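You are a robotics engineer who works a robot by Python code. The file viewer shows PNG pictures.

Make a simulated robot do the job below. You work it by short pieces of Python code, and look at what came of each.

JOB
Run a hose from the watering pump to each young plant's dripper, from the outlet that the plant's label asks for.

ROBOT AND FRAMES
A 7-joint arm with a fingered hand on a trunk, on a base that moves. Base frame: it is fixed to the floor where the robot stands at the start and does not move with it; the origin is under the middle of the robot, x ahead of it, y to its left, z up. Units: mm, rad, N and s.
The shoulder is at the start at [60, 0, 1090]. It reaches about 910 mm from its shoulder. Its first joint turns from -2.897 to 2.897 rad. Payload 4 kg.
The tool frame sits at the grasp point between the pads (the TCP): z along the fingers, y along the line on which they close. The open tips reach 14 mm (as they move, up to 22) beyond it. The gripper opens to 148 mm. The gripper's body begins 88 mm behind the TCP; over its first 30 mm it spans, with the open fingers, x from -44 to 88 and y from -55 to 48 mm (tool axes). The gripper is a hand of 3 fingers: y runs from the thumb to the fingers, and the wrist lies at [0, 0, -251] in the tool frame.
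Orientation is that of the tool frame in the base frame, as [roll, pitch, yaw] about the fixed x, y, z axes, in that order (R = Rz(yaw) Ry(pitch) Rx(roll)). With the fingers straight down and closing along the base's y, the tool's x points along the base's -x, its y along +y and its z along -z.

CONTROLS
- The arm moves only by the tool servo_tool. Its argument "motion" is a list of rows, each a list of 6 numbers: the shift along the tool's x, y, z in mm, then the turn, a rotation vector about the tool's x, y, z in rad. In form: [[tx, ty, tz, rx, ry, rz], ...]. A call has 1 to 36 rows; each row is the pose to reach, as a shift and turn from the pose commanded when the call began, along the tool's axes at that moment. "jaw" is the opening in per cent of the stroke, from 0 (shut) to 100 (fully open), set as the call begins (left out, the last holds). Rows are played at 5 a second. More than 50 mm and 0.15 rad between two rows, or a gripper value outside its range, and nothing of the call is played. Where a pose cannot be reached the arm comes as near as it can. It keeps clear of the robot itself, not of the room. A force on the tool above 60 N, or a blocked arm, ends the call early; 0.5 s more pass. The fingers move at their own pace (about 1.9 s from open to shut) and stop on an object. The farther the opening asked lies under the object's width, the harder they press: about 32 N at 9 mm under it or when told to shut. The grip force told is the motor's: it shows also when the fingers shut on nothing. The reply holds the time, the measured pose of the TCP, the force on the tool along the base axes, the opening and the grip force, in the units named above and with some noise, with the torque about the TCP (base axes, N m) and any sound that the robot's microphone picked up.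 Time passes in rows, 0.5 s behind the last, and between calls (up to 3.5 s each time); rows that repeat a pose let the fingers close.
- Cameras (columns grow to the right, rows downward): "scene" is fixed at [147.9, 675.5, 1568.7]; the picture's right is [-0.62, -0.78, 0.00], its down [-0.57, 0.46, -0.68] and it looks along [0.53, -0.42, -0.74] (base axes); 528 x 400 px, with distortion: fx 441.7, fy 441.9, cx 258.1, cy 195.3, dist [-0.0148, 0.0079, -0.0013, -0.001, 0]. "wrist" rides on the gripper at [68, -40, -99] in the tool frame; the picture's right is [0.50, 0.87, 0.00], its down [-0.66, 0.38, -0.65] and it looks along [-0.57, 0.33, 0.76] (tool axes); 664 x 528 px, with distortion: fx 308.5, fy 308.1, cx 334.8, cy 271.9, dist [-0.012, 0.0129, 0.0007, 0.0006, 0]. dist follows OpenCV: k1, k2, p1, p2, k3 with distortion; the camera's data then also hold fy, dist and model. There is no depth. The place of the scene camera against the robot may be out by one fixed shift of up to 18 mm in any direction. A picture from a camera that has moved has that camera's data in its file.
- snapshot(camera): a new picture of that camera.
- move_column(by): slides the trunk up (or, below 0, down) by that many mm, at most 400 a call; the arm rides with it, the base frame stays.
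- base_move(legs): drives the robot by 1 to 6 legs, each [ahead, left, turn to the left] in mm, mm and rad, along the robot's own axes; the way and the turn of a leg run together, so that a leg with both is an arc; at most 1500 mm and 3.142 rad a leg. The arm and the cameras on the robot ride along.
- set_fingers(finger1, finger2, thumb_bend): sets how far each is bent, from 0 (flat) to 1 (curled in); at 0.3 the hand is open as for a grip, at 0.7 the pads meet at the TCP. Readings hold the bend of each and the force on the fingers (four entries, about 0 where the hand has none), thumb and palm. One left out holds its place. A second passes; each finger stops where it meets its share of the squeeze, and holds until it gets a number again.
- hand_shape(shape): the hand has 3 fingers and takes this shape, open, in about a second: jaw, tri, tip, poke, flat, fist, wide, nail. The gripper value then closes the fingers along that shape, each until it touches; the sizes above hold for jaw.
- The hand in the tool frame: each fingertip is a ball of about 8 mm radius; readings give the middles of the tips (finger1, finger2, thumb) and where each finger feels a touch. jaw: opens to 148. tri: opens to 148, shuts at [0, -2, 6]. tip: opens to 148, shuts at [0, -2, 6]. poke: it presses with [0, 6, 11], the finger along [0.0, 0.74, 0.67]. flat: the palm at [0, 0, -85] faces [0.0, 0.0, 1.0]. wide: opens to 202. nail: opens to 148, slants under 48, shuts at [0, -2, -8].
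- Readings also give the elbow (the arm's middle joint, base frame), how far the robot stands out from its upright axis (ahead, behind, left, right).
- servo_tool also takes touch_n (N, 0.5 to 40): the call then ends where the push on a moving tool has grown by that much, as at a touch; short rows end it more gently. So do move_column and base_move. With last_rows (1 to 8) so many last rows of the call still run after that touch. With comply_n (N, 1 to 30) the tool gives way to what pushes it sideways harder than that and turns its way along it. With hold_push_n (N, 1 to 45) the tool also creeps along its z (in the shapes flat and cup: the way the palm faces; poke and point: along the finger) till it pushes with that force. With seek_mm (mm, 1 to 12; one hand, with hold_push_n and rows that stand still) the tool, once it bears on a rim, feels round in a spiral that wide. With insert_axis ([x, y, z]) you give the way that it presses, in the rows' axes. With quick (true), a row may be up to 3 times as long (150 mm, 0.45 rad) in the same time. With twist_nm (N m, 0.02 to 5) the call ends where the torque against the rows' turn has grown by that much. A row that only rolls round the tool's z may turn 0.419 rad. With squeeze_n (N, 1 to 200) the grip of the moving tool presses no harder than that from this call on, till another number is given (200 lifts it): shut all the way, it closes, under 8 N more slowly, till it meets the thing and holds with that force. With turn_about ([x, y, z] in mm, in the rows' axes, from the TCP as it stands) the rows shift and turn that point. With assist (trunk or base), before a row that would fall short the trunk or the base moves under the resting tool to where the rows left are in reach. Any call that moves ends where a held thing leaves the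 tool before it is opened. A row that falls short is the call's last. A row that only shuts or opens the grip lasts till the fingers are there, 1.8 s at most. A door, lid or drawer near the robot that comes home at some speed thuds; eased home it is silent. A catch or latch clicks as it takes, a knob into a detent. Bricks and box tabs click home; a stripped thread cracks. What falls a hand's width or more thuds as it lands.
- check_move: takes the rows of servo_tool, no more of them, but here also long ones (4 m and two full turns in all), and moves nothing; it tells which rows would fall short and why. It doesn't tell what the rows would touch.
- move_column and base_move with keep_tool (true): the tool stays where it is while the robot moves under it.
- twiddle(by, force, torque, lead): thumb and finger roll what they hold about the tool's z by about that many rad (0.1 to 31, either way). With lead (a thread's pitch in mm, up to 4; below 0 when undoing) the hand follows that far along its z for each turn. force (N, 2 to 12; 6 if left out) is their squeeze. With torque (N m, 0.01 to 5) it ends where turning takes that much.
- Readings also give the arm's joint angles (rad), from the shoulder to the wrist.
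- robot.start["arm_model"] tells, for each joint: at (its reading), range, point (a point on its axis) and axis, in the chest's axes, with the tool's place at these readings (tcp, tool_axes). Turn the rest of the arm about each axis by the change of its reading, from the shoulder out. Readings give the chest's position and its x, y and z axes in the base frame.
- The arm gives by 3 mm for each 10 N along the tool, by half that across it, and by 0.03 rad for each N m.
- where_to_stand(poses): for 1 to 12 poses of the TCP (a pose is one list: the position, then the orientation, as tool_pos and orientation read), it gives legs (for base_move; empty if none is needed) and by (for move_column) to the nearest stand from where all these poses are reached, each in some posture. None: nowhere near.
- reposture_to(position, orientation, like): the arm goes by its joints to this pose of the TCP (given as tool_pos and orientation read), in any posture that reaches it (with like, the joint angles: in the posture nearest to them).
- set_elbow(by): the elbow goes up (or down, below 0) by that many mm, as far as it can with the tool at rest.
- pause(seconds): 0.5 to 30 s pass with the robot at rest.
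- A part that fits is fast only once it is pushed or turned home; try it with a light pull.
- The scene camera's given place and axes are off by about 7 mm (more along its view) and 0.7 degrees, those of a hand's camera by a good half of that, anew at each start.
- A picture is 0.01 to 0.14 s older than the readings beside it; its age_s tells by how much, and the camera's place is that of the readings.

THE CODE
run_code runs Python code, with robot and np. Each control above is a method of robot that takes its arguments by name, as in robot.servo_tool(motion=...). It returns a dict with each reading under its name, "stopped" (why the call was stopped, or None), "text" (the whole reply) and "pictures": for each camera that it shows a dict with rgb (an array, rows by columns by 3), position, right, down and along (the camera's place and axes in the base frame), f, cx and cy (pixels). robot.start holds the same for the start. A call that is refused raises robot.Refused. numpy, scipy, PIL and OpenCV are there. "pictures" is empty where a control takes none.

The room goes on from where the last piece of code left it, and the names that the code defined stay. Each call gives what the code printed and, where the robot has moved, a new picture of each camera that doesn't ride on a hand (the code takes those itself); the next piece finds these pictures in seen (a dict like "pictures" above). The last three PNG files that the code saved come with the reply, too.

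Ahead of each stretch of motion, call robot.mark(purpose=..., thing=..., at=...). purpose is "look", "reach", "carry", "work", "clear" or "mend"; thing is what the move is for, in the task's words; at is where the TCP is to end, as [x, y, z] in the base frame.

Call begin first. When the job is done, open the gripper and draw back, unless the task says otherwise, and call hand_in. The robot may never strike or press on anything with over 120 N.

Request:
begin()

```text
The code runs in /workdir/runs/start0.
time: 0.0
tool_pos: [443.9, -58.6, 1101.8]
orientation: [3.141, 0.001, -3.142]
contact_force: [-0.4, 0.5, 0.0]
ft_torque: [-0.02, -0.01, 0.01]
opening: 147.8
grip_force: 0.1
shape: jaw
bend: [0.3, 0.3, 0.3]
finger forces: [0.0, 0.0, 0.1, 0.0, 0.1, 0.1]
fingertips: [[71.2, 40.5, 6.1], [-70.1, 41.2, 5.4], [0.3, -81.8, 5.8]]
joint angles: [0.155, 0.103, 0.002, 1.791, 0.0, 1.248, -1.723]
elbow: [130.7, -10.3, 1422.8]
trunk travel left (down, up): [-525.0, 65.0]
robot x, y, heading: [2.1, -1.6, -0.002]
stands out: [527.0, 285.0, 338.0, 261.0]
chest position: [0.6, -1.0, 1090.1]
chest axes: [[1.0, 0.0, 0.0], [0.0, 1.0, -0.0001], [0.0, 0.0001, 1.0]]
at 0 s; pictures: scene
```

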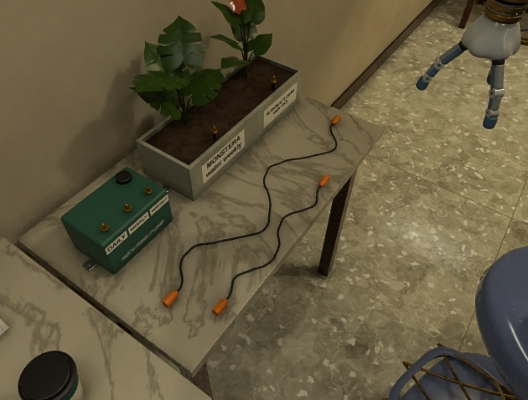

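```python
import numpy as np, cv2
from PIL import Image
print({k:(v if k!='pictures' else None) for k,v in robot.start.items()})
r=robot.snapshot(camera='scene'); print(r.keys())
sc=r['pictures']['scene']; print({k:v for k,v in sc.items() if k!='rgb'})
Image.fromarray(sc['rgb']).resize((528*3,1200),Image.LANCZOS).save('scene3.png')
r=robot.snapshot(camera='wrist'); w=r['pictures']['wrist']; print({k:v for k,v in w.items() if k!='rgb'})
Image.fromarray(w['rgb']).resize((664*2,528*2),Image.LANCZOS).save('wrist.png')
```

```text
{'stopped': None, 'text': 'time: 0.0\ntool_pos: [443.9, -58.6, 1101.8]\norientation: [3.141, 0.001, -3.142]\ncontact_force: [-0.4, 0.5, 0.0]\nft_torque: [-0.02, -0.01, 0.01]\nopening: 147.8\ngrip_force: 0.1\nshape: jaw\nbend: [0.3, 0.3, 0.3]\nfinger forces: [0.0, 0.0, 0.1, 0.0, 0.1, 0.1]\nfingertips: [[71.2, 40.5, 6.1], [-70.1, 41.2, 5.4], [0.3, -81.8, 5.8]]\njoint angles: [0.155, 0.103, 0.002, 1.791, 0.0, 1.248, -1.723]\nelbow: [130.7, -10.3, 1422.8]\ntrunk travel left (down, up): [-525.0, 65.0]\nrobot x, y, heading: [2.1, -1.6, -0.002]\nstands out: [527.0, 285.0, 338.0, 261.0]\nchest position: [0.6, -1.0, 1090.1]\nchest axes: [[1.0, 0.0, 0.0], [0.0, 1.0, -0.0001], [0.0, 0.0001, 1.0]]', 'time': 0.0, 'tool_pos': [443.9, -58.6, 1101.8], 'orientation': [3.141, 0.001, -3.142], 'contact_force': [-0.4, 0.5, 0.0], 'ft_torque': [-0.02, -0.01, 0.01], 'opening': 147.8, 'grip_force': 0.1, 'shape': 'jaw', 'bend': [0.3, 0.3, 0.3], 'finger forces': [0.0, 0.0, 0.1, 0.0, 0.1, 0.1], 'fingertips': [[71.2, 40.5, 6.1], [-70.1, 41.2, 5.4], [0.3, -81.8, 5.8]], 'joint angles': [0.155, 0.103, 0.002, 1.791, 0.0, 1.248, -1.723], 'elbow': [130.7, -10.3, 1422.8], 'trunk travel left (down, up)': [-525.0, 65.0], 'robot x, y, heading': [2.1, -1.6, -0.002], 'stands out': [527.0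, 285.0, 338.0, 261.0], 'chest position': [0.6, -1.0, 1090.1], 'chest axes': [[1.0, 0.0, 0.0], [0.0, 1.0, -0.0001], [0.0, 0.0001, 1.0]], 'pictures': None, 'arm_model': {'at': [0.15516, 0.10297, 0.00262, 1.79071, -0.00035, 1.24791, -1.72316], 'range': [[-2.86234, 2.86234], [-1.46608, 2.05949], [-2.56563, 2.56563], [0.03491, 2.56563], [-2.86234, 2.86234], [-2.00713, 2.00713], [-3.00197, 3.00197]], 'point': [[60.0, 0.0, -161.7], [60.0, -0.1, 0.2], [70.2, -1.7, 100.6], [130.0, -10.9, 331.3], [238.5, -27.6, 333.1], [444.6, -59.3, 263.3], [444.6, -59.3, 193.3]], 'axis': [[0.0, 0.0001, -1.0], [0.1545, 0.988, 0.0001], [0.1015, -0.0159, 0.9947], [0.1519, 0.9884, 0.0003], [0.9373, -0.144, -0.3173], [0.1518, 0.9884, 0.0], [0.0001, 0.0, -1.0]], 'slides': [False, False, False, False, False, False, False], 'tcp': [444.6, -59.3, 12.6], 'tool_axes': [[-1.0, 0.0, -0.0001], [0.0, 1.0, 0.0], [0.0001, 0.0, -1.0]]}}
dict_keys(['stopped', 'text', 'taken', 'pictures'])
{'position': array([ 147.9,  675.5, 1568.7]), 'right': array([-0.6236, -0.7817,  0.    ]), 'down': array([-0.5747,  0.4584, -0.6779]), 'along': array([ 0.53  , -0.4228, -0.7351]), 'f': 441.7, 'cx': 258.1, 'cy': 195.3, 'fy': 441.9, 'dist': array([-0.0148,  0.0079, -0.0013, -0.001 ,  0.    ]), 'model': 'radial', 'age_s': 0.06}
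{'position': array([ 375.2,  -99. , 1202. ]), 'right': array([-4.988e-01,  8.667e-01, -2.000e-04]), 'down': array([0.656 , 0.3777, 0.6535]), 'along': array([ 0.5664,  0.3258, -0.757 ]), 'f': 308.5, 'cx': 334.8, 'cy': 271.9, 'fy': 308.1, 'dist': array([-0.012 ,  0.0129,  0.0007,  0.0006,  0.    ]), 'model': 'radial', 'age_s': 0.048}
at 0 s; pictures: scene3.png, wrist.png
```

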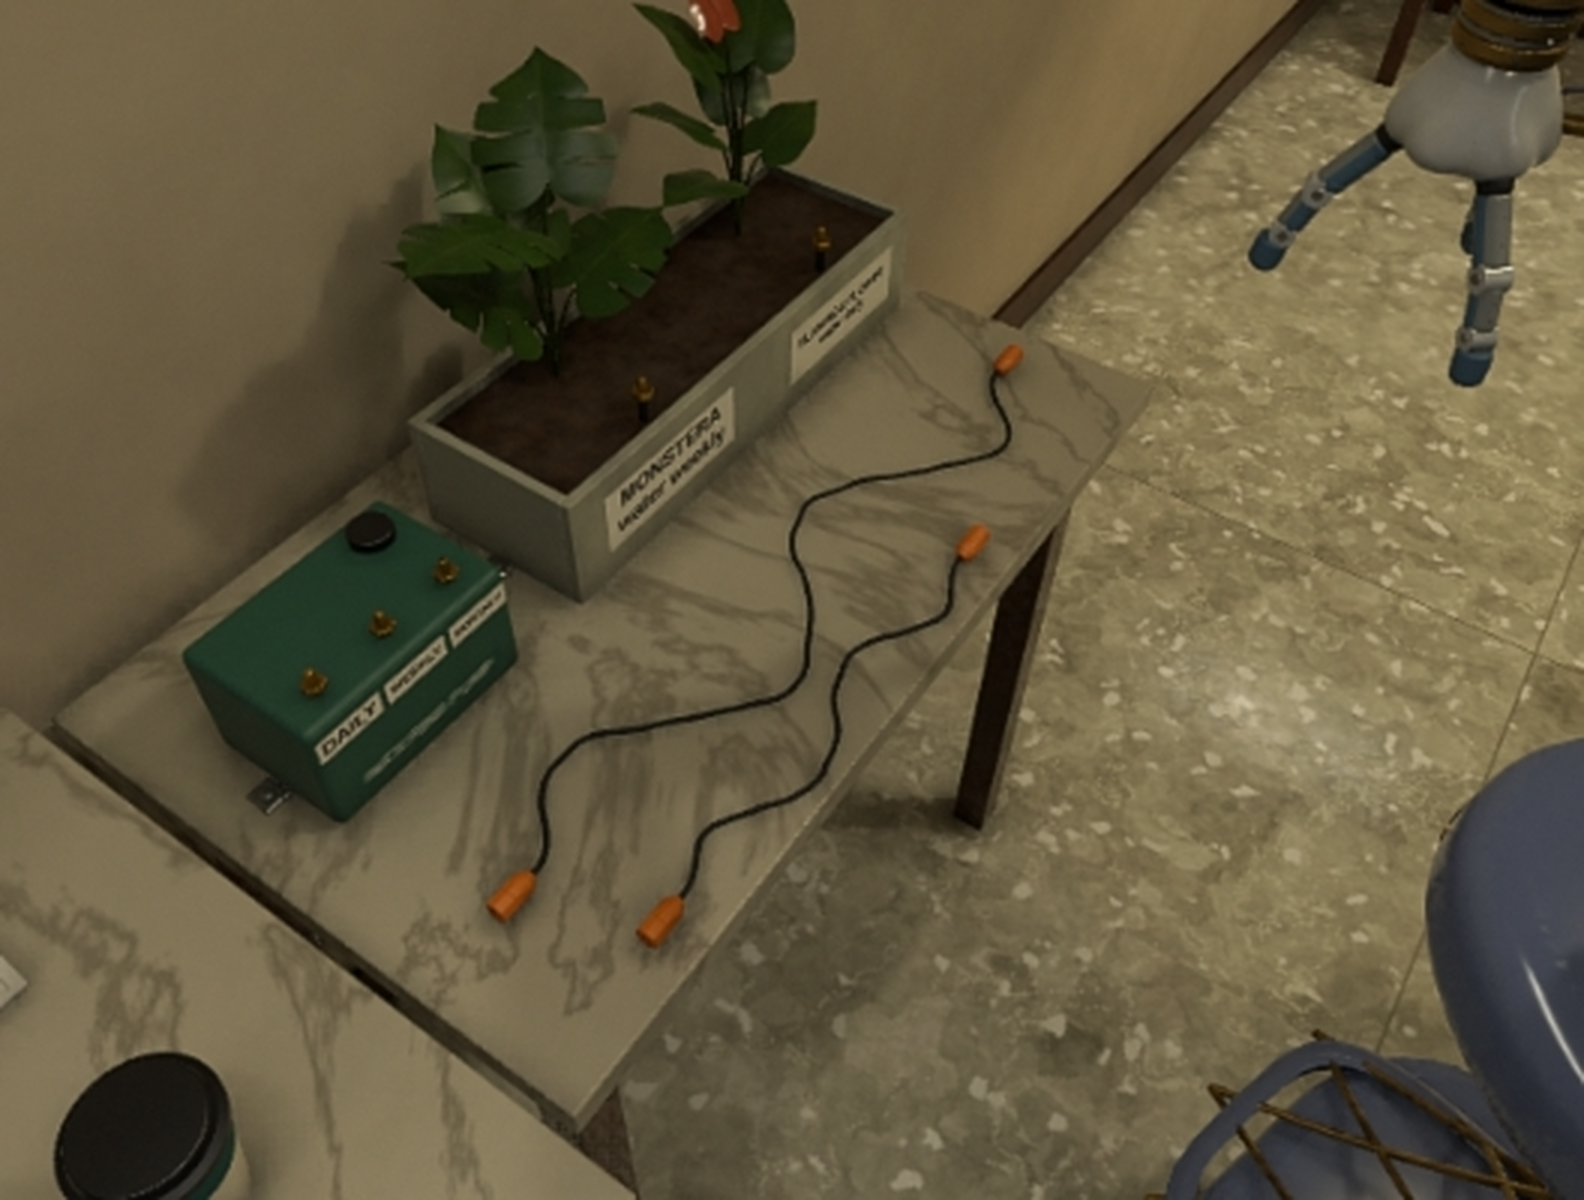

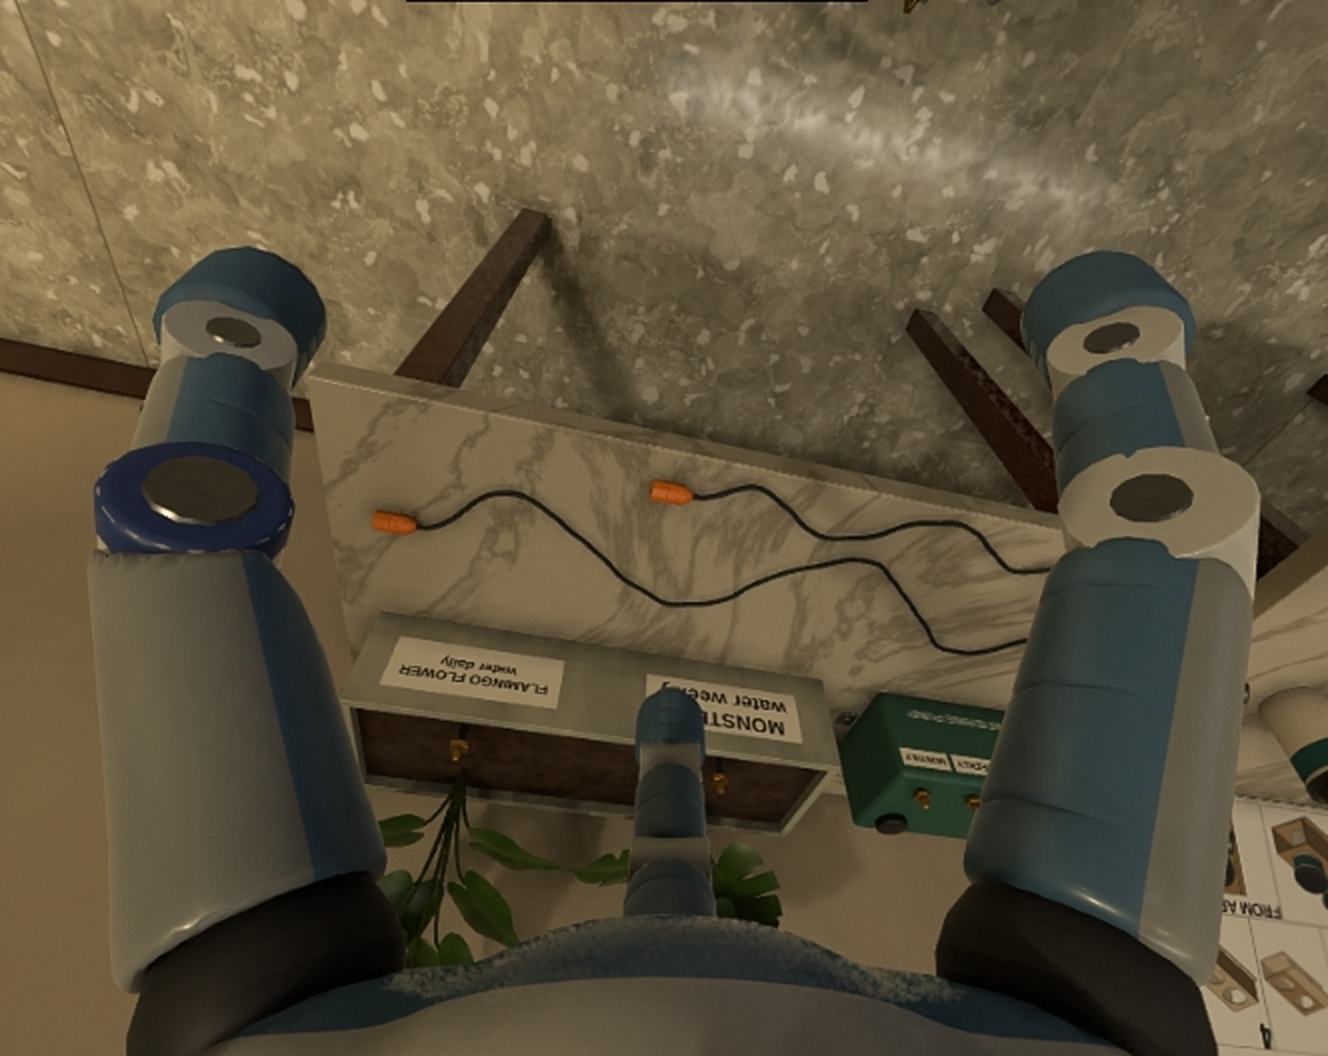

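```python
def snap(cam,n=1):
    ps=[robot.snapshot(camera=cam)['pictures'][cam] for _ in range(n)]
    p=dict(ps[-1]); p['rgb']=np.mean([q['rgb'].astype(float) for q in ps],0).round().astype(np.uint8)
    p['position']=np.mean([q['position'] for q in ps],0)
    for k in('right','down','along'):
        v=np.mean([q[k] for q in ps],0); p[k]=v/np.linalg.norm(v)
    return p
def crop(p,x0,y0,x1,y1,s,name,gain=1.0,grid=True,step=10,rot=False):
    im=p['rgb'][y0:y1,x0:x1].astype(float)
    im=np.clip(255*(im/255*gain)**0.85,0,255).astype(np.uint8)
    im=cv2.resize(im,None,fx=s,fy=s,interpolation=cv2.INTER_CUBIC)
    if grid:
        for x in range((x0+step-1)//step*step,x1,step):
            X=int((x-x0+0.5)*s); cv2.line(im,(X,0),(X,8),(255,255,0),1); cv2.putText(im,str(x),(X-12,20),0,0.4,(255,255,0),1)
        for y in range((y0+step-1)//step*step,y1,step):
            Y=int((y-y0+0.5)*s); cv2.line(im,(0,Y),(8,Y),(255,255,0),1); cv2.putText(im,str(y),(10,Y+4),0,0.4,(255,255,0),1)
    if name: Image.fromarray(im).save(name)
    return im
def K(p): return np.array([[p['f'],0,p['cx']],[0,p['fy'],p['cy']],[0,0,1]])
def ray(p,u,v):
    x,y=cv2.undistortPoints(np.array([[[u,v]]],float),K(p),np.array(p['dist'],float))[0,0]
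    d=x*np.array(p['right'])+y*np.array(p['down'])+np.array(p['along']); return d/np.linalg.norm(d)
def proj(p,P):
    P=np.atleast_2d(P)-p['position']; c=np.stack([P@p['right'],P@p['down'],P@p['along']],1)
    uv,_=cv2.projectPoints(c.astype(float),np.zeros(3),np.zeros(3),K(p),np.array(p['dist'],float)); return uv[:,0].squeeze()
def onz(p,u,v,z):
    d=ray(p,u,v); return p['position']+d*(z-p['position'][2])/d[2]
def tri(obs):
    A=np.zeros((3,3));b=np.zeros(3)
    for p,u,v in obs:
        d=ray(p,u,v);M=np.eye(3)-np.outer(d,d);A+=M;b+=M@p['position']
    X=np.linalg.solve(A,b)
    return X,[round(float(np.linalg.norm(np.cross(X-p['position'],ray(p,u,v)))),1) for p,u,v in obs]
np.set_printoptions(precision=1,suppress=True)
S0=snap('scene',8); W0=snap('wrist',8)
crop(S0,50,150,200,290,8,'a.png',1.3)
crop(S0,190,50,360,200,7,'b.png',1.3)
crop(W0,170,220,520,440,4,'c.png',1.3,step=20)
```

```text
at 0 s; pictures: a.png, b.png, c.png
```

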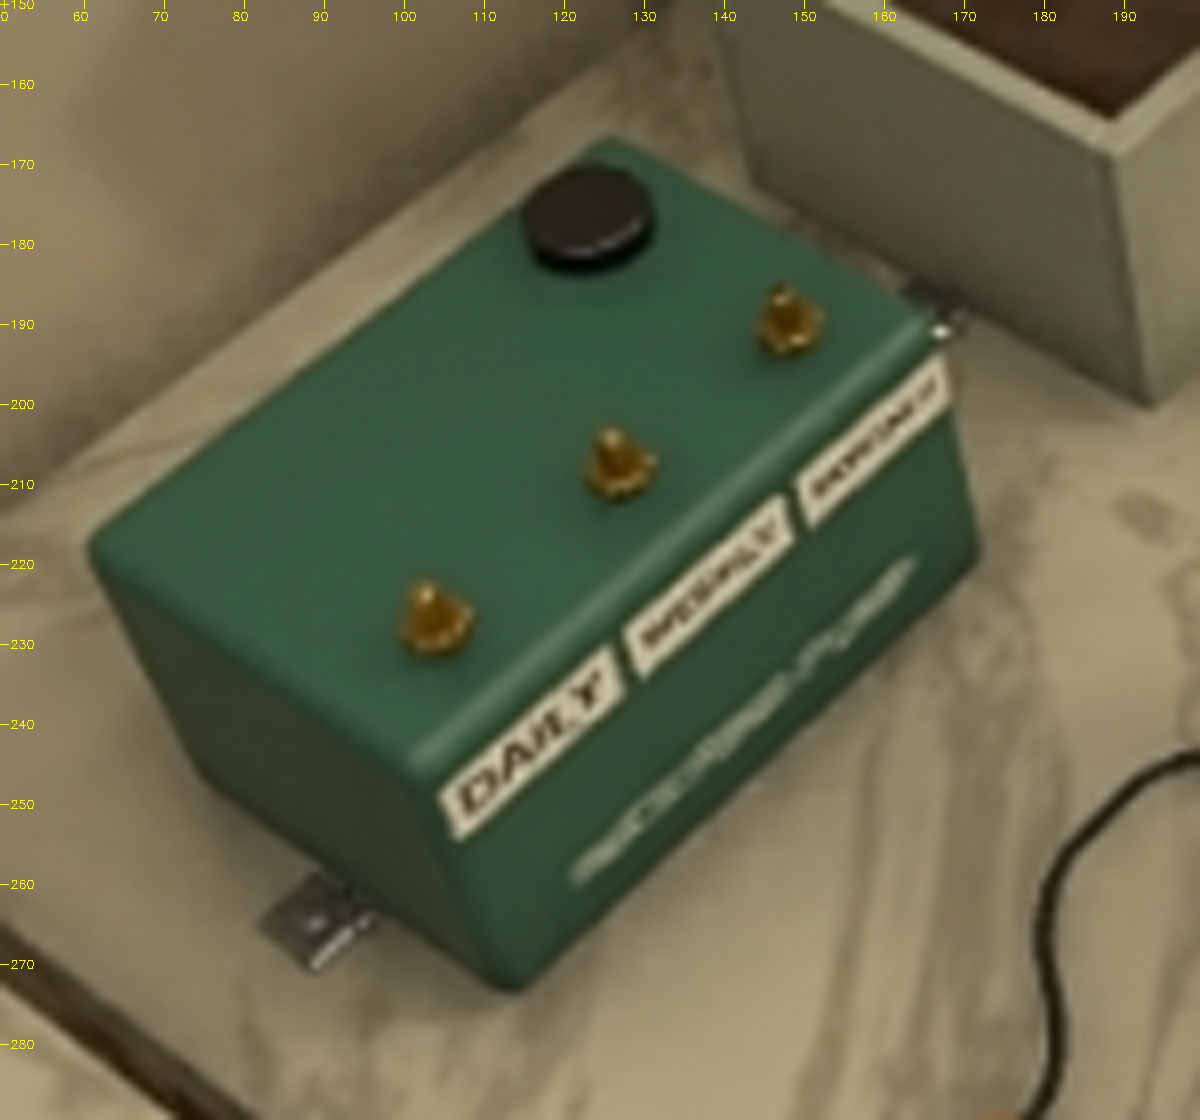

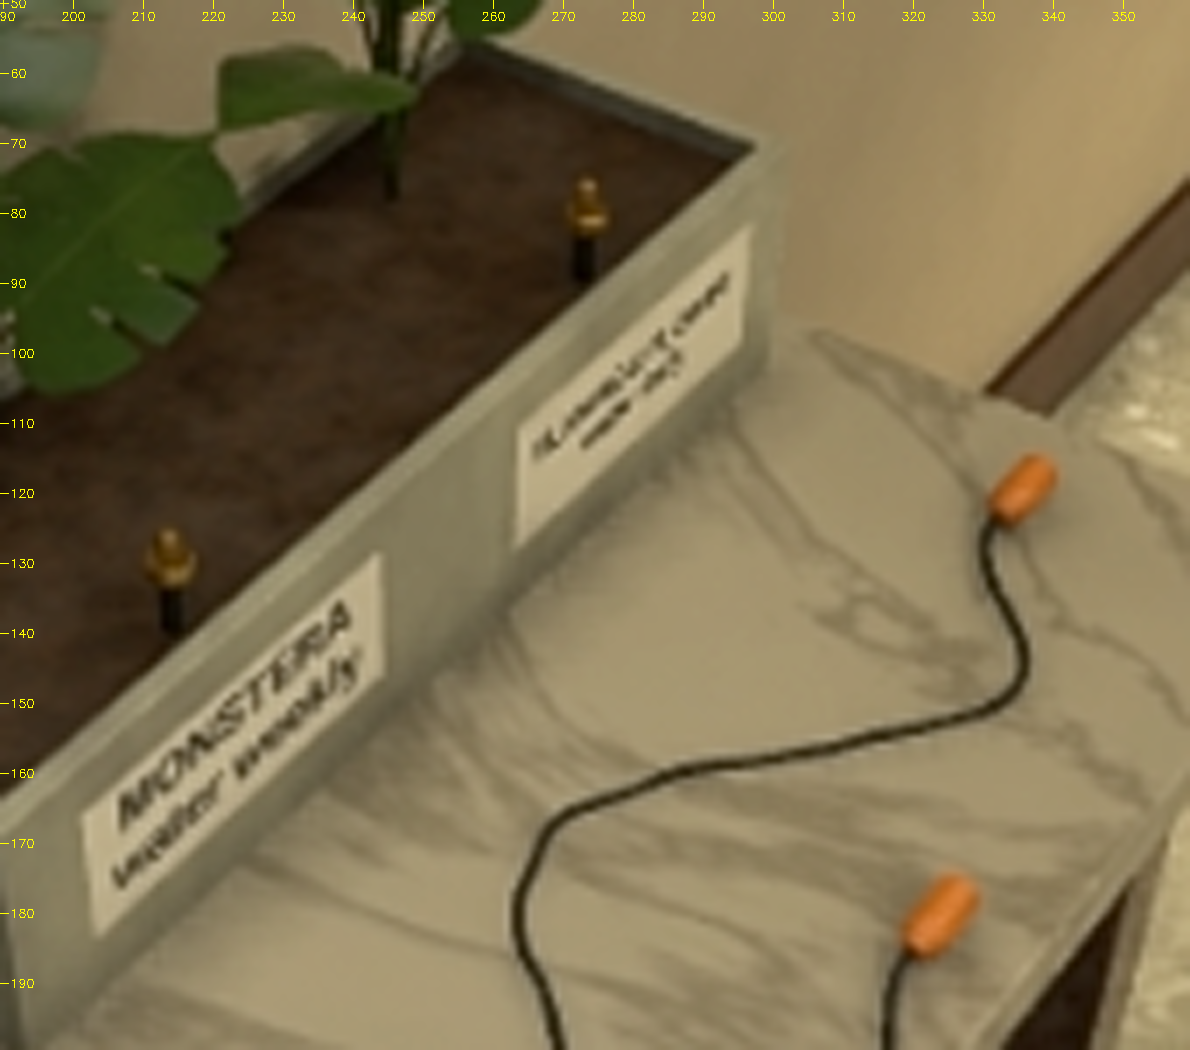

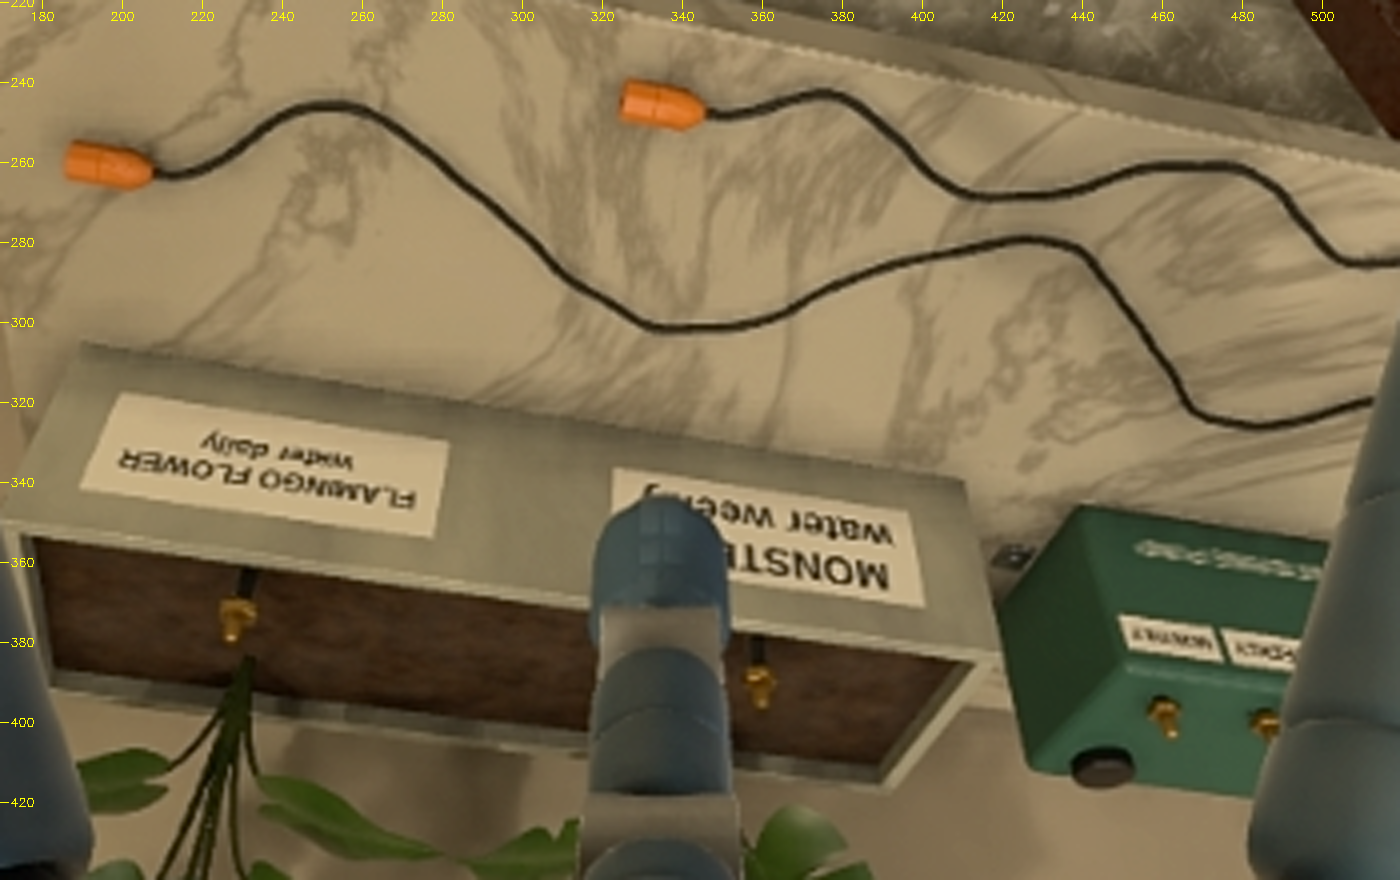

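```python
def A(X,Y): return (50+X/8-.5,150+Y/8-.5)
def B(X,Y): return (190+X/7-.5,50+Y/7-.5)
def C(X,Y): return (170+X/4-.5,220+Y/4-.5)
pairs={'dripF_top':(B(588,183),C(232,638)),'dripM_top':(B(169,534),C(762,706)),
'dripF_hex':(B(587,215),C(238,611)),'dripM_hex':(B(170,568),C(760,680)),
'monthly_top':(A(783,291),C(1172,734)),'monthly_hex':(A(790,328),C(1164,708)),'weekly_hex':(A(620,472),C(1268,721)),
'cap':(A(587,208),C(1102,768)),
'longR':(B(1023,490),C(108,165)),'shortR':(B(940,915),C(662,105)),
'planter_fl_bot':(A(1150,408),C(963,480)),'planter_fl_top':(A(1114,152),C(1003,652)),'planter_fr_bot':(B(770,372),C(83,343)),
'lblM1':(B(380,553),C(604,568)),'lblM2':(B(82,815),C(925,607)),'lblM3':(B(96,936),C(908,512)),'lblM4':(B(385,675),C(613,468)),
'lblF1':(B(750,226),C(80,488)),'lblF2':(B(517,424),C(434,538)),'lblF3':(B(516,549),C(448,441)),'lblF4':(B(745,343),C(122,393)),
'pump_fr_bot':(A(980,555),C(1083,506))}
for k,(a,b) in pairs.items(): print(k,*tri([(S0,*a),(W0,*b)]))
crop(S0,150,270,240,330,12,'a.png',1.2)
crop(W0,180,230,360,280,8,'b.png',1.2)
```

```text
dripF_top [939.7 -10.9 901.7] [7.4, 7.4]
dripM_top [864.6 237.8 902.3] [5.3, 5.3]
dripF_hex [940.3 -11.5 887.2] [7.1, 7.1]
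dripM_hex [865.2 238.2 887.8] [5.0, 5.0]
monthly_top [797.6 454.9 891.6] [4.8, 4.8]
monthly_hex [798.  455.5 877. ] [5.1, 5.1]
weekly_hex [779.8 514.9 877.3] [5.1, 5.1]
cap [870.6 477.9 877.2] [6.9, 6.9]
longR [ 808.7 -143.1  770.3] [6.8, 6.8]
shortR [651.7  57.7 772.8] [5.8, 5.8]
planter_fl_bot [805.9 349.5 762.6] [6.8, 6.8]
planter_fl_top [804.4 349.3 872.2] [6.3, 6.3]
planter_fr_bot [ 946.9 -126.5  759.9] [6.2, 6.2]
lblM1 [866.3 148.  849.9] [3.8, 3.8]
lblM2 [814.9 311.4 851.1] [5.4, 5.4]
lblM3 [815.4 311.4 791.9] [6.1, 6.1]
lblM4 [863.2 148.6 791.3] [5.8, 5.8]
lblF1 [938.9 -99.3 848.3] [6.5, 6.5]
lblF2 [890.2  63.2 850.6] [7.3, 7.3]
lblF3 [890.3  62.4 790.1] [7.2, 7.2]
lblF4 [935.3 -98.8 792.3] [7.2, 7.2]
pump_fr_bot [784.6 421.8 767.7] [6.3, 6.3]
at 0 s; pictures: a.png, b.png
```

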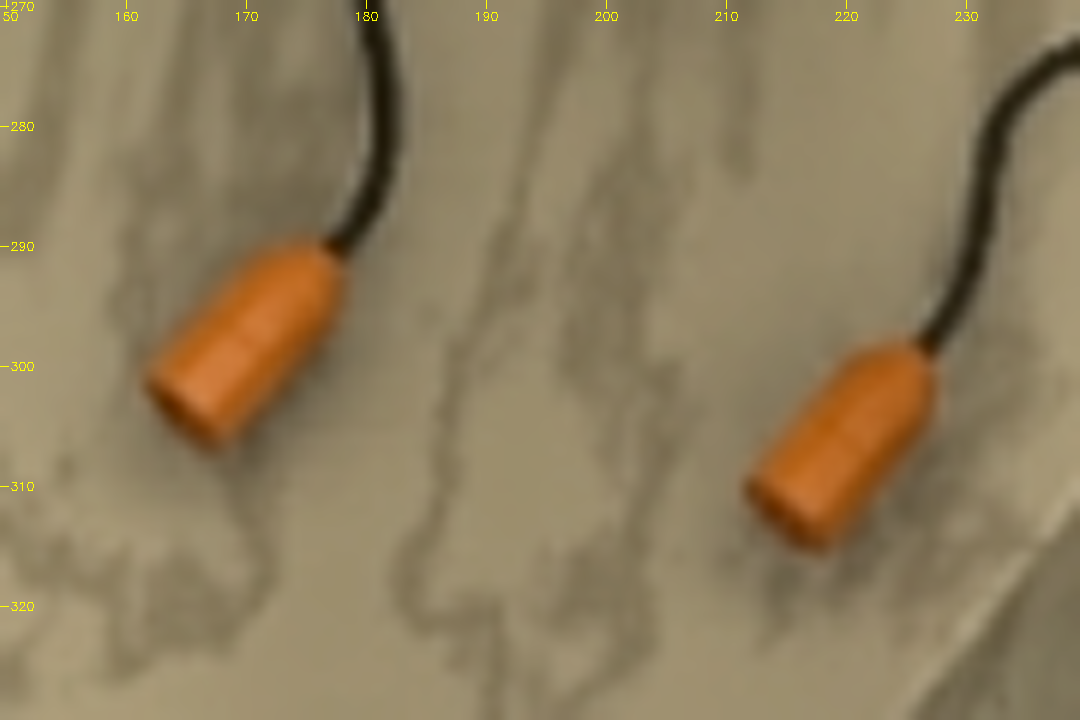

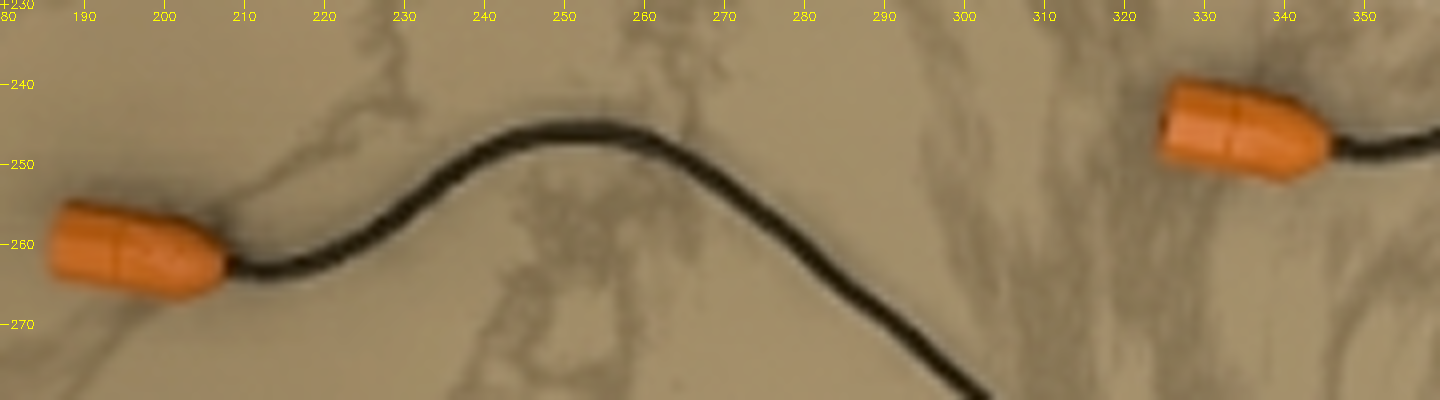

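```python
def S3(X,Y): return (X/3-.5,Y/3-.5)
for k,xy in {'tab_FL':(578,1118),'tab_FR':(1158,381),'tab_BL':(55,722),'tab_BR?':(918,292),'edge':(830,805)}.items(): print(k,onz(S0,*S3(*xy),760))
def D(X,Y): return (150+X/12-.5,270+Y/12-.5)
for k,xy in {'longL_mouth':(183,415),'longL_back':(332,250),'shortL_mouth':(782,515),'shortL_back':(925,350)}.items(): print(k,onz(S0,*D(*xy),770))
def E(X,Y): return (180+X/8-.5,230+Y/8-.5)
for k,xy in {'longR_mouth':(54,238),'longR_back':(228,266),'shortR_mouth':(1166,117),'shortR_back':(1333,146)}.items(): print(k,onz(W0,*E(*xy),770))
lg=[(532,875),(544,840),(543,790),(560,760),(590,738),(690,720),(780,697),(803,675),(810,620),(795,545),(805,503),(860,480),(940,468),(1000,450),(1007,425),(994,390),(998,372)]
sh=[(682,900),(695,870),(703,835),(740,815),(800,795),(825,770),(838,730),(838,685),(855,650),(900,632),(942,617),(952,585),(960,558)]
for h in (lg,sh):
    P=np.array([onz(S0,*S3(*p),763) for p in h]); print(P[:,:2].round().tolist(), np.linalg.norm(np.diff(P,axis=0),axis=1).sum())
print('daily',onz(S0,*A(436,627),877),'weekly',onz(S0,*A(620,472),877),'monthly',onz(S0,*A(790,328),877))
for k,xy in {'pFL':(415,765),'pFR':(940,325),'pBL':(88,545),'pBR':(610,135)}.items(): print(k,onz(S0,*A(*xy),870))
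crop(S0,400,0,528,140,8,'a.png',1.2)
crop(S0,370,230,528,400,6,'b.png',1.4)
```

```text
tab_FL [462.9 577.8 760. ]
tab_FR [ 712.3 -249.7  760. ]
tab_BL [963.5 726.1 760. ]
tab_BR? [ 966.4 -167.7  760. ]
edge [539.6 313.  760. ]
longL_mouth [608.3 547.8 770. ]
longL_back [619.7 511.7 770. ]
shortL_mouth [530.8 479.9 770. ]
shortL_back [540.9 443.6 770. ]
longR_mouth [ 805.2 -158.8  770. ]
longR_back [ 793.8 -122.7  770. ]
shortR_mouth [651.9  41.3 770. ]
shortR_back [640.7  76.3 770. ]
[[623.0, 512.0], [641.0, 491.0], [678.0, 469.0], [693.0, 445.0], [696.0, 417.0], [663.0, 348.0], [637.0, 281.0], [643.0, 253.0], [684.0, 213.0], [757.0, 169.0], [792.0, 129.0], [784.0, 72.0], [751.0, 5.0], [734.0, -55.0], [755.0, -85.0], [799.0, -112.0], [817.0, -135.0]] 810.4865826024328
[[542.0, 442.0], [556.0, 422.0], [575.0, 401.0], [572.0, 370.0], [558.0, 326.0], [564.0, 298.0], [585.0, 267.0], [618.0, 239.0], [637.0, 205.0], [629.0, 165.0], [619.0, 127.0], [640.0, 96.0], [658.0, 69.0]] 427.6608528164564
daily [769.1 573.4 877. ] weekly [786.9 513.5 877. ] monthly [804.9 453.8 877. ]
pFL [738.8 595.2 870. ]
pFR [787.1 419.  870. ]
pBL [856.2 630.8 870. ]
pBR [911.  454.5 870. ]
at 0 s; pictures: a.png, b.png
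```

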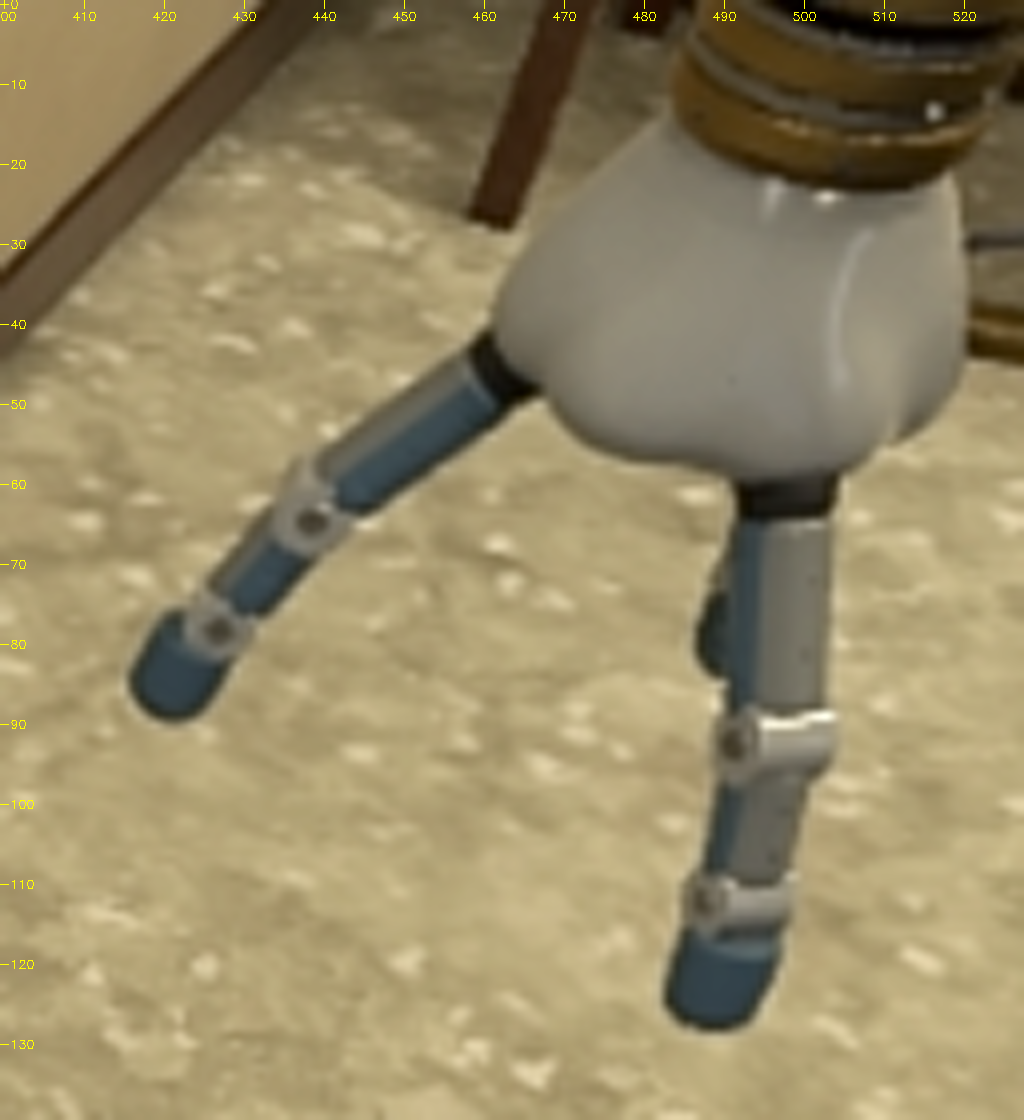

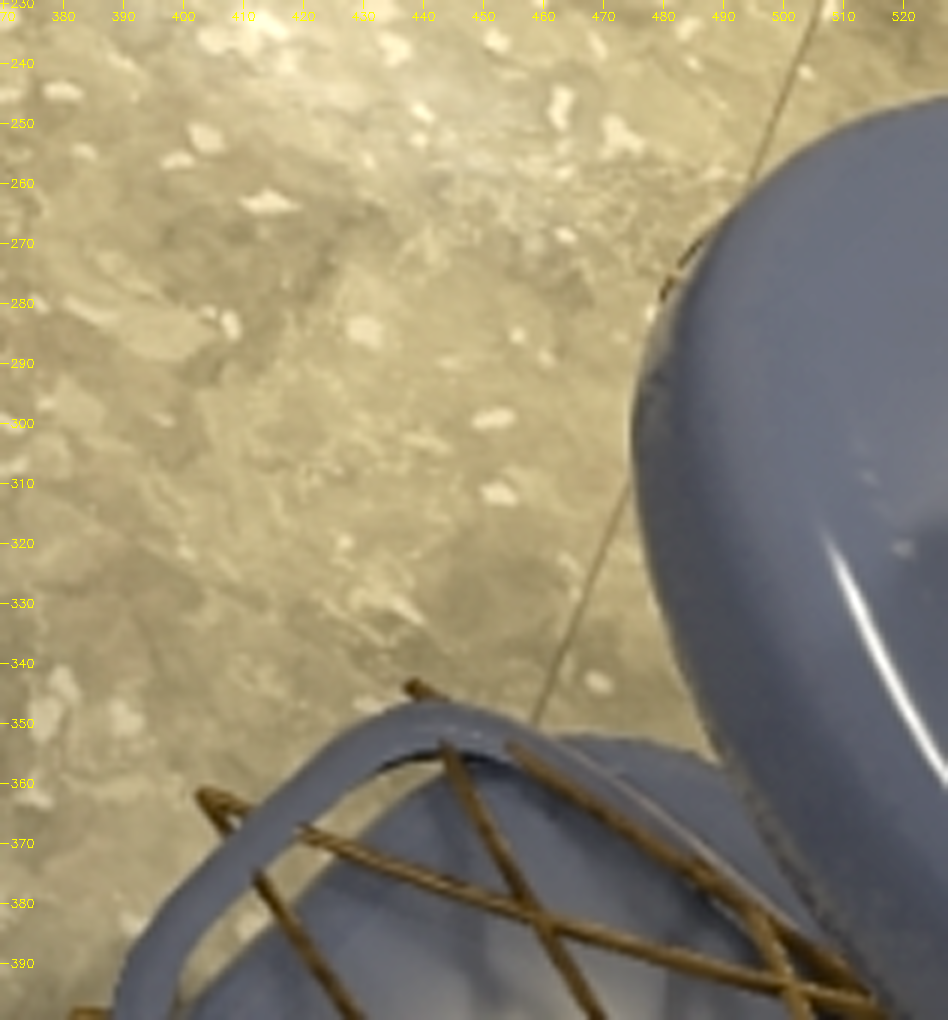

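```python
from scipy.spatial.transform import Rotation as Rot, Slerp
np.set_printoptions(precision=2,suppress=True)
am=robot.start['arm_model']; q0=np.array(am['at']); QR=np.array(am['range']); JP=np.array(am['point']); JA=np.array(am['axis']); JA=JA/np.linalg.norm(JA,axis=1)[:,None]
T0p=np.array(am['tcp']); T0R=np.array(am['tool_axes']).T
def fk(q,full=False):
    R=np.eye(3);t=np.zeros(3);pts=[];axs=[]
    for i in range(7):
        p=R@JP[i]+t;a=R@JA[i];pts.append(p);axs.append(a)
        Ri=Rot.from_rotvec(a*(q[i]-q0[i])).as_matrix();R=Ri@R;t=Ri@(t-p)+p
    P=R@T0p+t;RR=R@T0R
    return (P,RR,np.array(pts),np.array(axs)) if full else (P,RR)
def ik(P,R,q,it=60):
    q=q.copy()
    for _ in range(it):
        p,r,pts,axs=fk(q,True)
        e=np.r_[(P-p)/300,Rot.from_matrix(R@r.T).as_rotvec()]
        if np.linalg.norm(e)<1e-4:break
        J=np.vstack([np.cross(axs,p-pts).T/300,axs.T])
        q=q+np.clip(J.T@np.linalg.solve(J@J.T+1e-3*np.eye(6),e),-.2,.2)
    return q
n_=np.array([0.958,0.287,0]);n_/=np.linalg.norm(n_);l_=np.array([-n_[1],n_[0],0]);up=np.array([0,0,1.])
def ab(P): return np.array([P@n_,P@l_,P[2]])
def W(a,b,z): return a*n_+b*l_+z*up
def Ry(a): return Rot.from_euler('y',a).as_matrix()
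def Rx(a): return Rot.from_euler('x',a).as_matrix()
def Rz(a): return Rot.from_euler('z',a).as_matrix()
def R_pick(m,th,roll=0):
    m=np.array(m,float);m[2]=0;m/=np.linalg.norm(m);z=-up;y=np.cross(z,m)
    return np.stack([m,y,z],1)@Rx(roll)@Ry(th)
def R_place(yaw,th):
    z=Rz(yaw)@n_;x=-up;y=np.cross(z,x)
    return np.stack([x,y,z],1)@Ry(th)
def interp(p0,R0,p1,R1,n):
    rv=Rot.from_matrix(R0.T@R1).as_rotvec()
    return [(p0+(p1-p0)*s,R0@Rot.from_rotvec(rv*s).as_matrix()) for s in np.arange(1,n+1)/n]
def rel(p0,R0,poses): return [list(map(float,np.r_[R0.T@(p-p0),Rot.from_matrix(R0.T@R).as_rotvec()])) for p,R in poses]
th=np.radians(22)
keys=[('shortR',W(636,-130,775),R_pick(-l_,th)),('mon',W(897,-21,920),R_place(0,th)),('shortL',W(680,230,775),R_pick(Rz(.6)@l_,th)),('weekly',W(897,267,905),R_place(.5,th)),
('longL',W(741,331,775),R_pick(l_,th)),('daily',W(897,329,905),R_place(.45,th)),('longR',W(730,-330,775),R_pick(-l_,th)),('flam',W(897,-281,920),R_place(-.3,th))]
print(keys[0][2],keys[1][2])
for chest in (np.array([195,50,1090.]),np.array([195,50,1150.]),np.array([230,-20,1090.])):
    print(chest);q=q0.copy();p,R=T0p+chest,T0R
    for k,P,RR in keys:
        qs=[]
        for pp,rr in interp(p,R,P,RR,20): q=ik(pp-chest,rr,q);qs.append(q)
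        p,R=P,RR;print(k,q,'min|j6|',np.abs(np.array(qs)[:,5]).min().round(2))
print('legs',[ab(onz(W0,u/2,v/2,0)) for u,v in((533,215),(920,315),(998,295))])
print([robot.snapshot(camera='wrist')['pictures']['wrist']['position'] for _ in range(3)])
```

```text
[[ 0.27 -0.96  0.11]
 [-0.89 -0.29 -0.36]
 [ 0.37  0.   -0.93]] [[-0.36 -0.29  0.89]
 [-0.11  0.96  0.27]
 [-0.93  0.   -0.37]]
[ 195.   50. 1090.]
shortR [-0.27  0.76 -0.01  2.12 -1.    0.45 -2.21] min|j6| 0.45
mon [-0.13  0.79  0.21  2.02  0.05 -0.84 -1.75] min|j6| 0.01
shortL [-1.1   1.09 -0.66  1.6   1.17  1.09 -1.02] min|j6| 0.13
weekly [-1.45  1.38 -1.13  1.75  2.87  0.92 -3.45] min|j6| 0.23
longL [-0.5   1.11  0.46  1.38  3.03 -0.55 -2.65] min|j6| 0.03
daily [-1.61  1.6  -1.35  1.63  2.86  0.75 -3.06] min|j6| 0.04
longR [-0.6   2.04 -1.85  1.55  1.89  1.46 -4.26] min|j6| 0.87
flam [-0.72  1.49 -1.29  1.82  2.86  1.01 -3.26] min|j6| 1.01
[ 195.   50. 1150.]
shortR [-0.39  0.94 -0.14  2.06 -1.06  0.31 -2.09] min|j6| 0.31
mon [-0.27  0.94  0.03  1.96  0.01 -0.95 -1.6 ] min|j6| 0.0
shortL [-0.96  1.16 -0.45  1.53  1.1   0.93 -1.01] min|j6| 0.04
weekly [-0.34  1.13  0.46  1.68 -0.08 -0.75 -1.99] min|j6| 0.02
longL [-0.28  1.42  0.9   1.31  2.21 -0.64 -2.19] min|j6| 0.51
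daily [-0.6   1.14  0.32  1.56  0.15 -0.74 -1.95] min|j6| 0.54
longR [ 0.3   1.14  0.26  1.48 -1.1   0.64 -2.7 ] min|j6| 0.0
flam [ 0.46  1.06  0.42  1.76 -0.1  -0.77 -1.93] min|j6| 0.02
[ 230.  -20. 1090.]
shortR [-0.4   0.75  0.08  2.15 -0.98  0.53 -2.05] min|j6| 0.53
mon [-0.71  0.79 -0.26  2.04  0.2  -0.82 -1.45] min|j6| 0.0
shortL [-1.19  1.1  -0.61  1.5   1.15  1.05 -0.84] min|j6| 0.08
weekly [-0.66  0.97  0.24  1.65  0.14 -0.66 -1.86] min|j6| 0.09
longL [-0.54  1.26  0.72  1.21  2.58 -0.65 -2.26] min|j6| 0.39
daily [-0.94  1.02  0.04  1.47  0.4  -0.57 -1.86] min|j6| 0.4
longR [ 0.15  0.91  0.21  1.73 -1.01  0.64 -2.6 ] min|j6| 0.04
flam [ 0.2   0.81  0.27  1.98  0.1  -0.82 -1.81] min|j6| 0.0
legs [array([ 648.36, -376.13,    0.  ]), array([653.59, 375.09,   0.  ]), array([584.3 , 501.45,   0.  ])]
[array([ 375.2,  -99. , 1202. ]), array([ 375.2,  -99. , 1202. ]), array([ 375.2,  -99. , 1202. ])]
at 0 s; pictures: none, as the robot has not moved
```

```python
cp=np.array([443.9,-58.6,1101.8]);cR=Rot.from_euler('xyz',[np.pi,0,-np.pi]).as_matrix()
def chk(poses,shift=np.zeros(3)):
    try:
        r=robot.check_move(motion=rel(cp,cR,[(p-shift,R) for p,R in poses])); return r['text']
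    except robot.Refused as e: return 'REF '+str(e)
sh=np.array([195,50,0.])
def seq(keys,n=4):
    p,R=cp+sh,cR;out=[]
    for k,P,RR in keys: out+=interp(p,R,P,RR,n);p,R=P,RR
    return out
print(chk(seq(keys[:2],8),sh));print('--')
print(chk(seq(keys[:4]),sh));print('--')
print(chk(seq(keys[4:]),sh));print('--')
r=robot.where_to_stand(poses=[list(map(float,np.r_[P,Rot.from_matrix(R).as_euler('xyz')])) for k,P,R in keys]);print(r)
```

```text
every row is in reach
fingertips at the last pose, as now bent (base frame): [[639.0, 220.0, 852.0], [690.0, 235.0, 984.0], [700.0, 110.0, 918.0]]
--
every row is in reach
fingertips at the last pose, as now bent (base frame): [[544.0, 476.0, 837.0], [582.0, 514.0, 969.0], [651.0, 409.0, 903.0]]
--
every row is in reach
fingertips at the last pose, as now bent (base frame): [[725.0, -21.0, 853.0], [778.0, -22.0, 984.0], [751.0, -144.0, 918.0]]
--
{'stopped': None, 'text': 'legs: [[225.0, 75.0, 0.0]]\nby: 0.0', 'legs': [[225.0, 75.0, 0.0]], 'by': 0.0, 'pictures': {}}
at 0 s; pictures: scene
```

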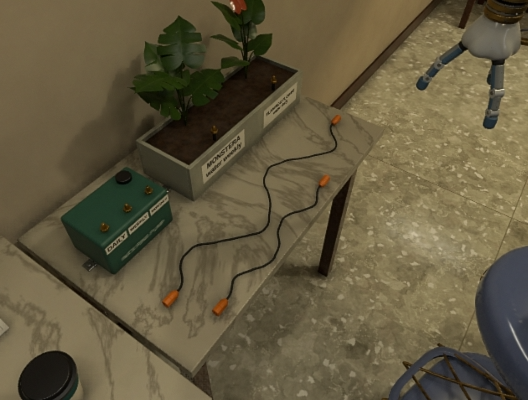

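```python
LOG=[];VIEWS={'W0':(W0,cp.copy(),cR.copy())}
def show(r,keys=('stopped','time','tool_pos','orientation','contact_force','ft_torque','opening','grip_force','bend','finger forces','fingertips','joint angles')):
    LOG.append(r);print(r['text'] if keys is None else '\n'.join(f'{k}: {r.get(k)}' for k in keys))
def meas(r): return np.array(r['tool_pos']),Rot.from_euler('xyz',r['orientation']).as_matrix()
robot.mark(purpose='reach',thing='short hose, dripper end',at=[669,16,1102])
r=robot.base_move(legs=[[225,75,0]]);show(r,None)
cp,cR=meas(r)
W1=snap('wrist',6);S1=snap('scene',6);VIEWS['W1']=(W1,cp.copy(),cR.copy())
print({k:v for k,v in W1.items() if k!='rgb'})
crop(W1,0,0,664,528,2,'a.png',1.2,step=50)
```

```text
time: 2.2
tool_pos: [664.9, 19.4, 1102.5]
orientation: [3.141, 0.001, -3.14]
contact_force: [0.2, -0.3, 0.5]
ft_torque: [0.02, -0.02, -0.01]
opening: 147.8
grip_force: 0.0
shape: jaw
bend: [0.3, 0.3, 0.3]
finger forces: [0.1, 0.0, 0.0, 0.1, 0.0, 0.1]
fingertips: [[71.2, 40.5, 6.1], [-70.1, 41.2, 5.4], [0.3, -81.8, 5.8]]
joint angles: [0.155, 0.103, 0.002, 1.791, 0.0, 1.248, -1.723]
elbow: [352.1, 67.0, 1419.9]
trunk travel left (down, up): [-525.0, 65.0]
robot x, y, heading: [222.5, 75.3, 0.001]
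stands out: [527.0, 354.0, 338.0, 311.0]
chest position: [220.7, 76.3, 1089.1]
chest axes: [[1.0, 0.0015, 0.0004], [-0.0015, 1.0, 0.0001], [-0.0004, -0.0001, 1.0]]
{'position': array([ 596.5,  -19.7, 1201.7]), 'right': array([-0.5 ,  0.87, -0.  ]), 'down': array([0.65, 0.38, 0.65]), 'along': array([ 0.57,  0.33, -0.76]), 'f': 308.5, 'cx': 334.8, 'cy': 271.9, 'fy': 308.1, 'dist': array([-0.01,  0.01,  0.  ,  0.  ,  0.  ]), 'model': 'radial', 'age_s': 0.039}
at 2 s; pictures: scene, a.png
```

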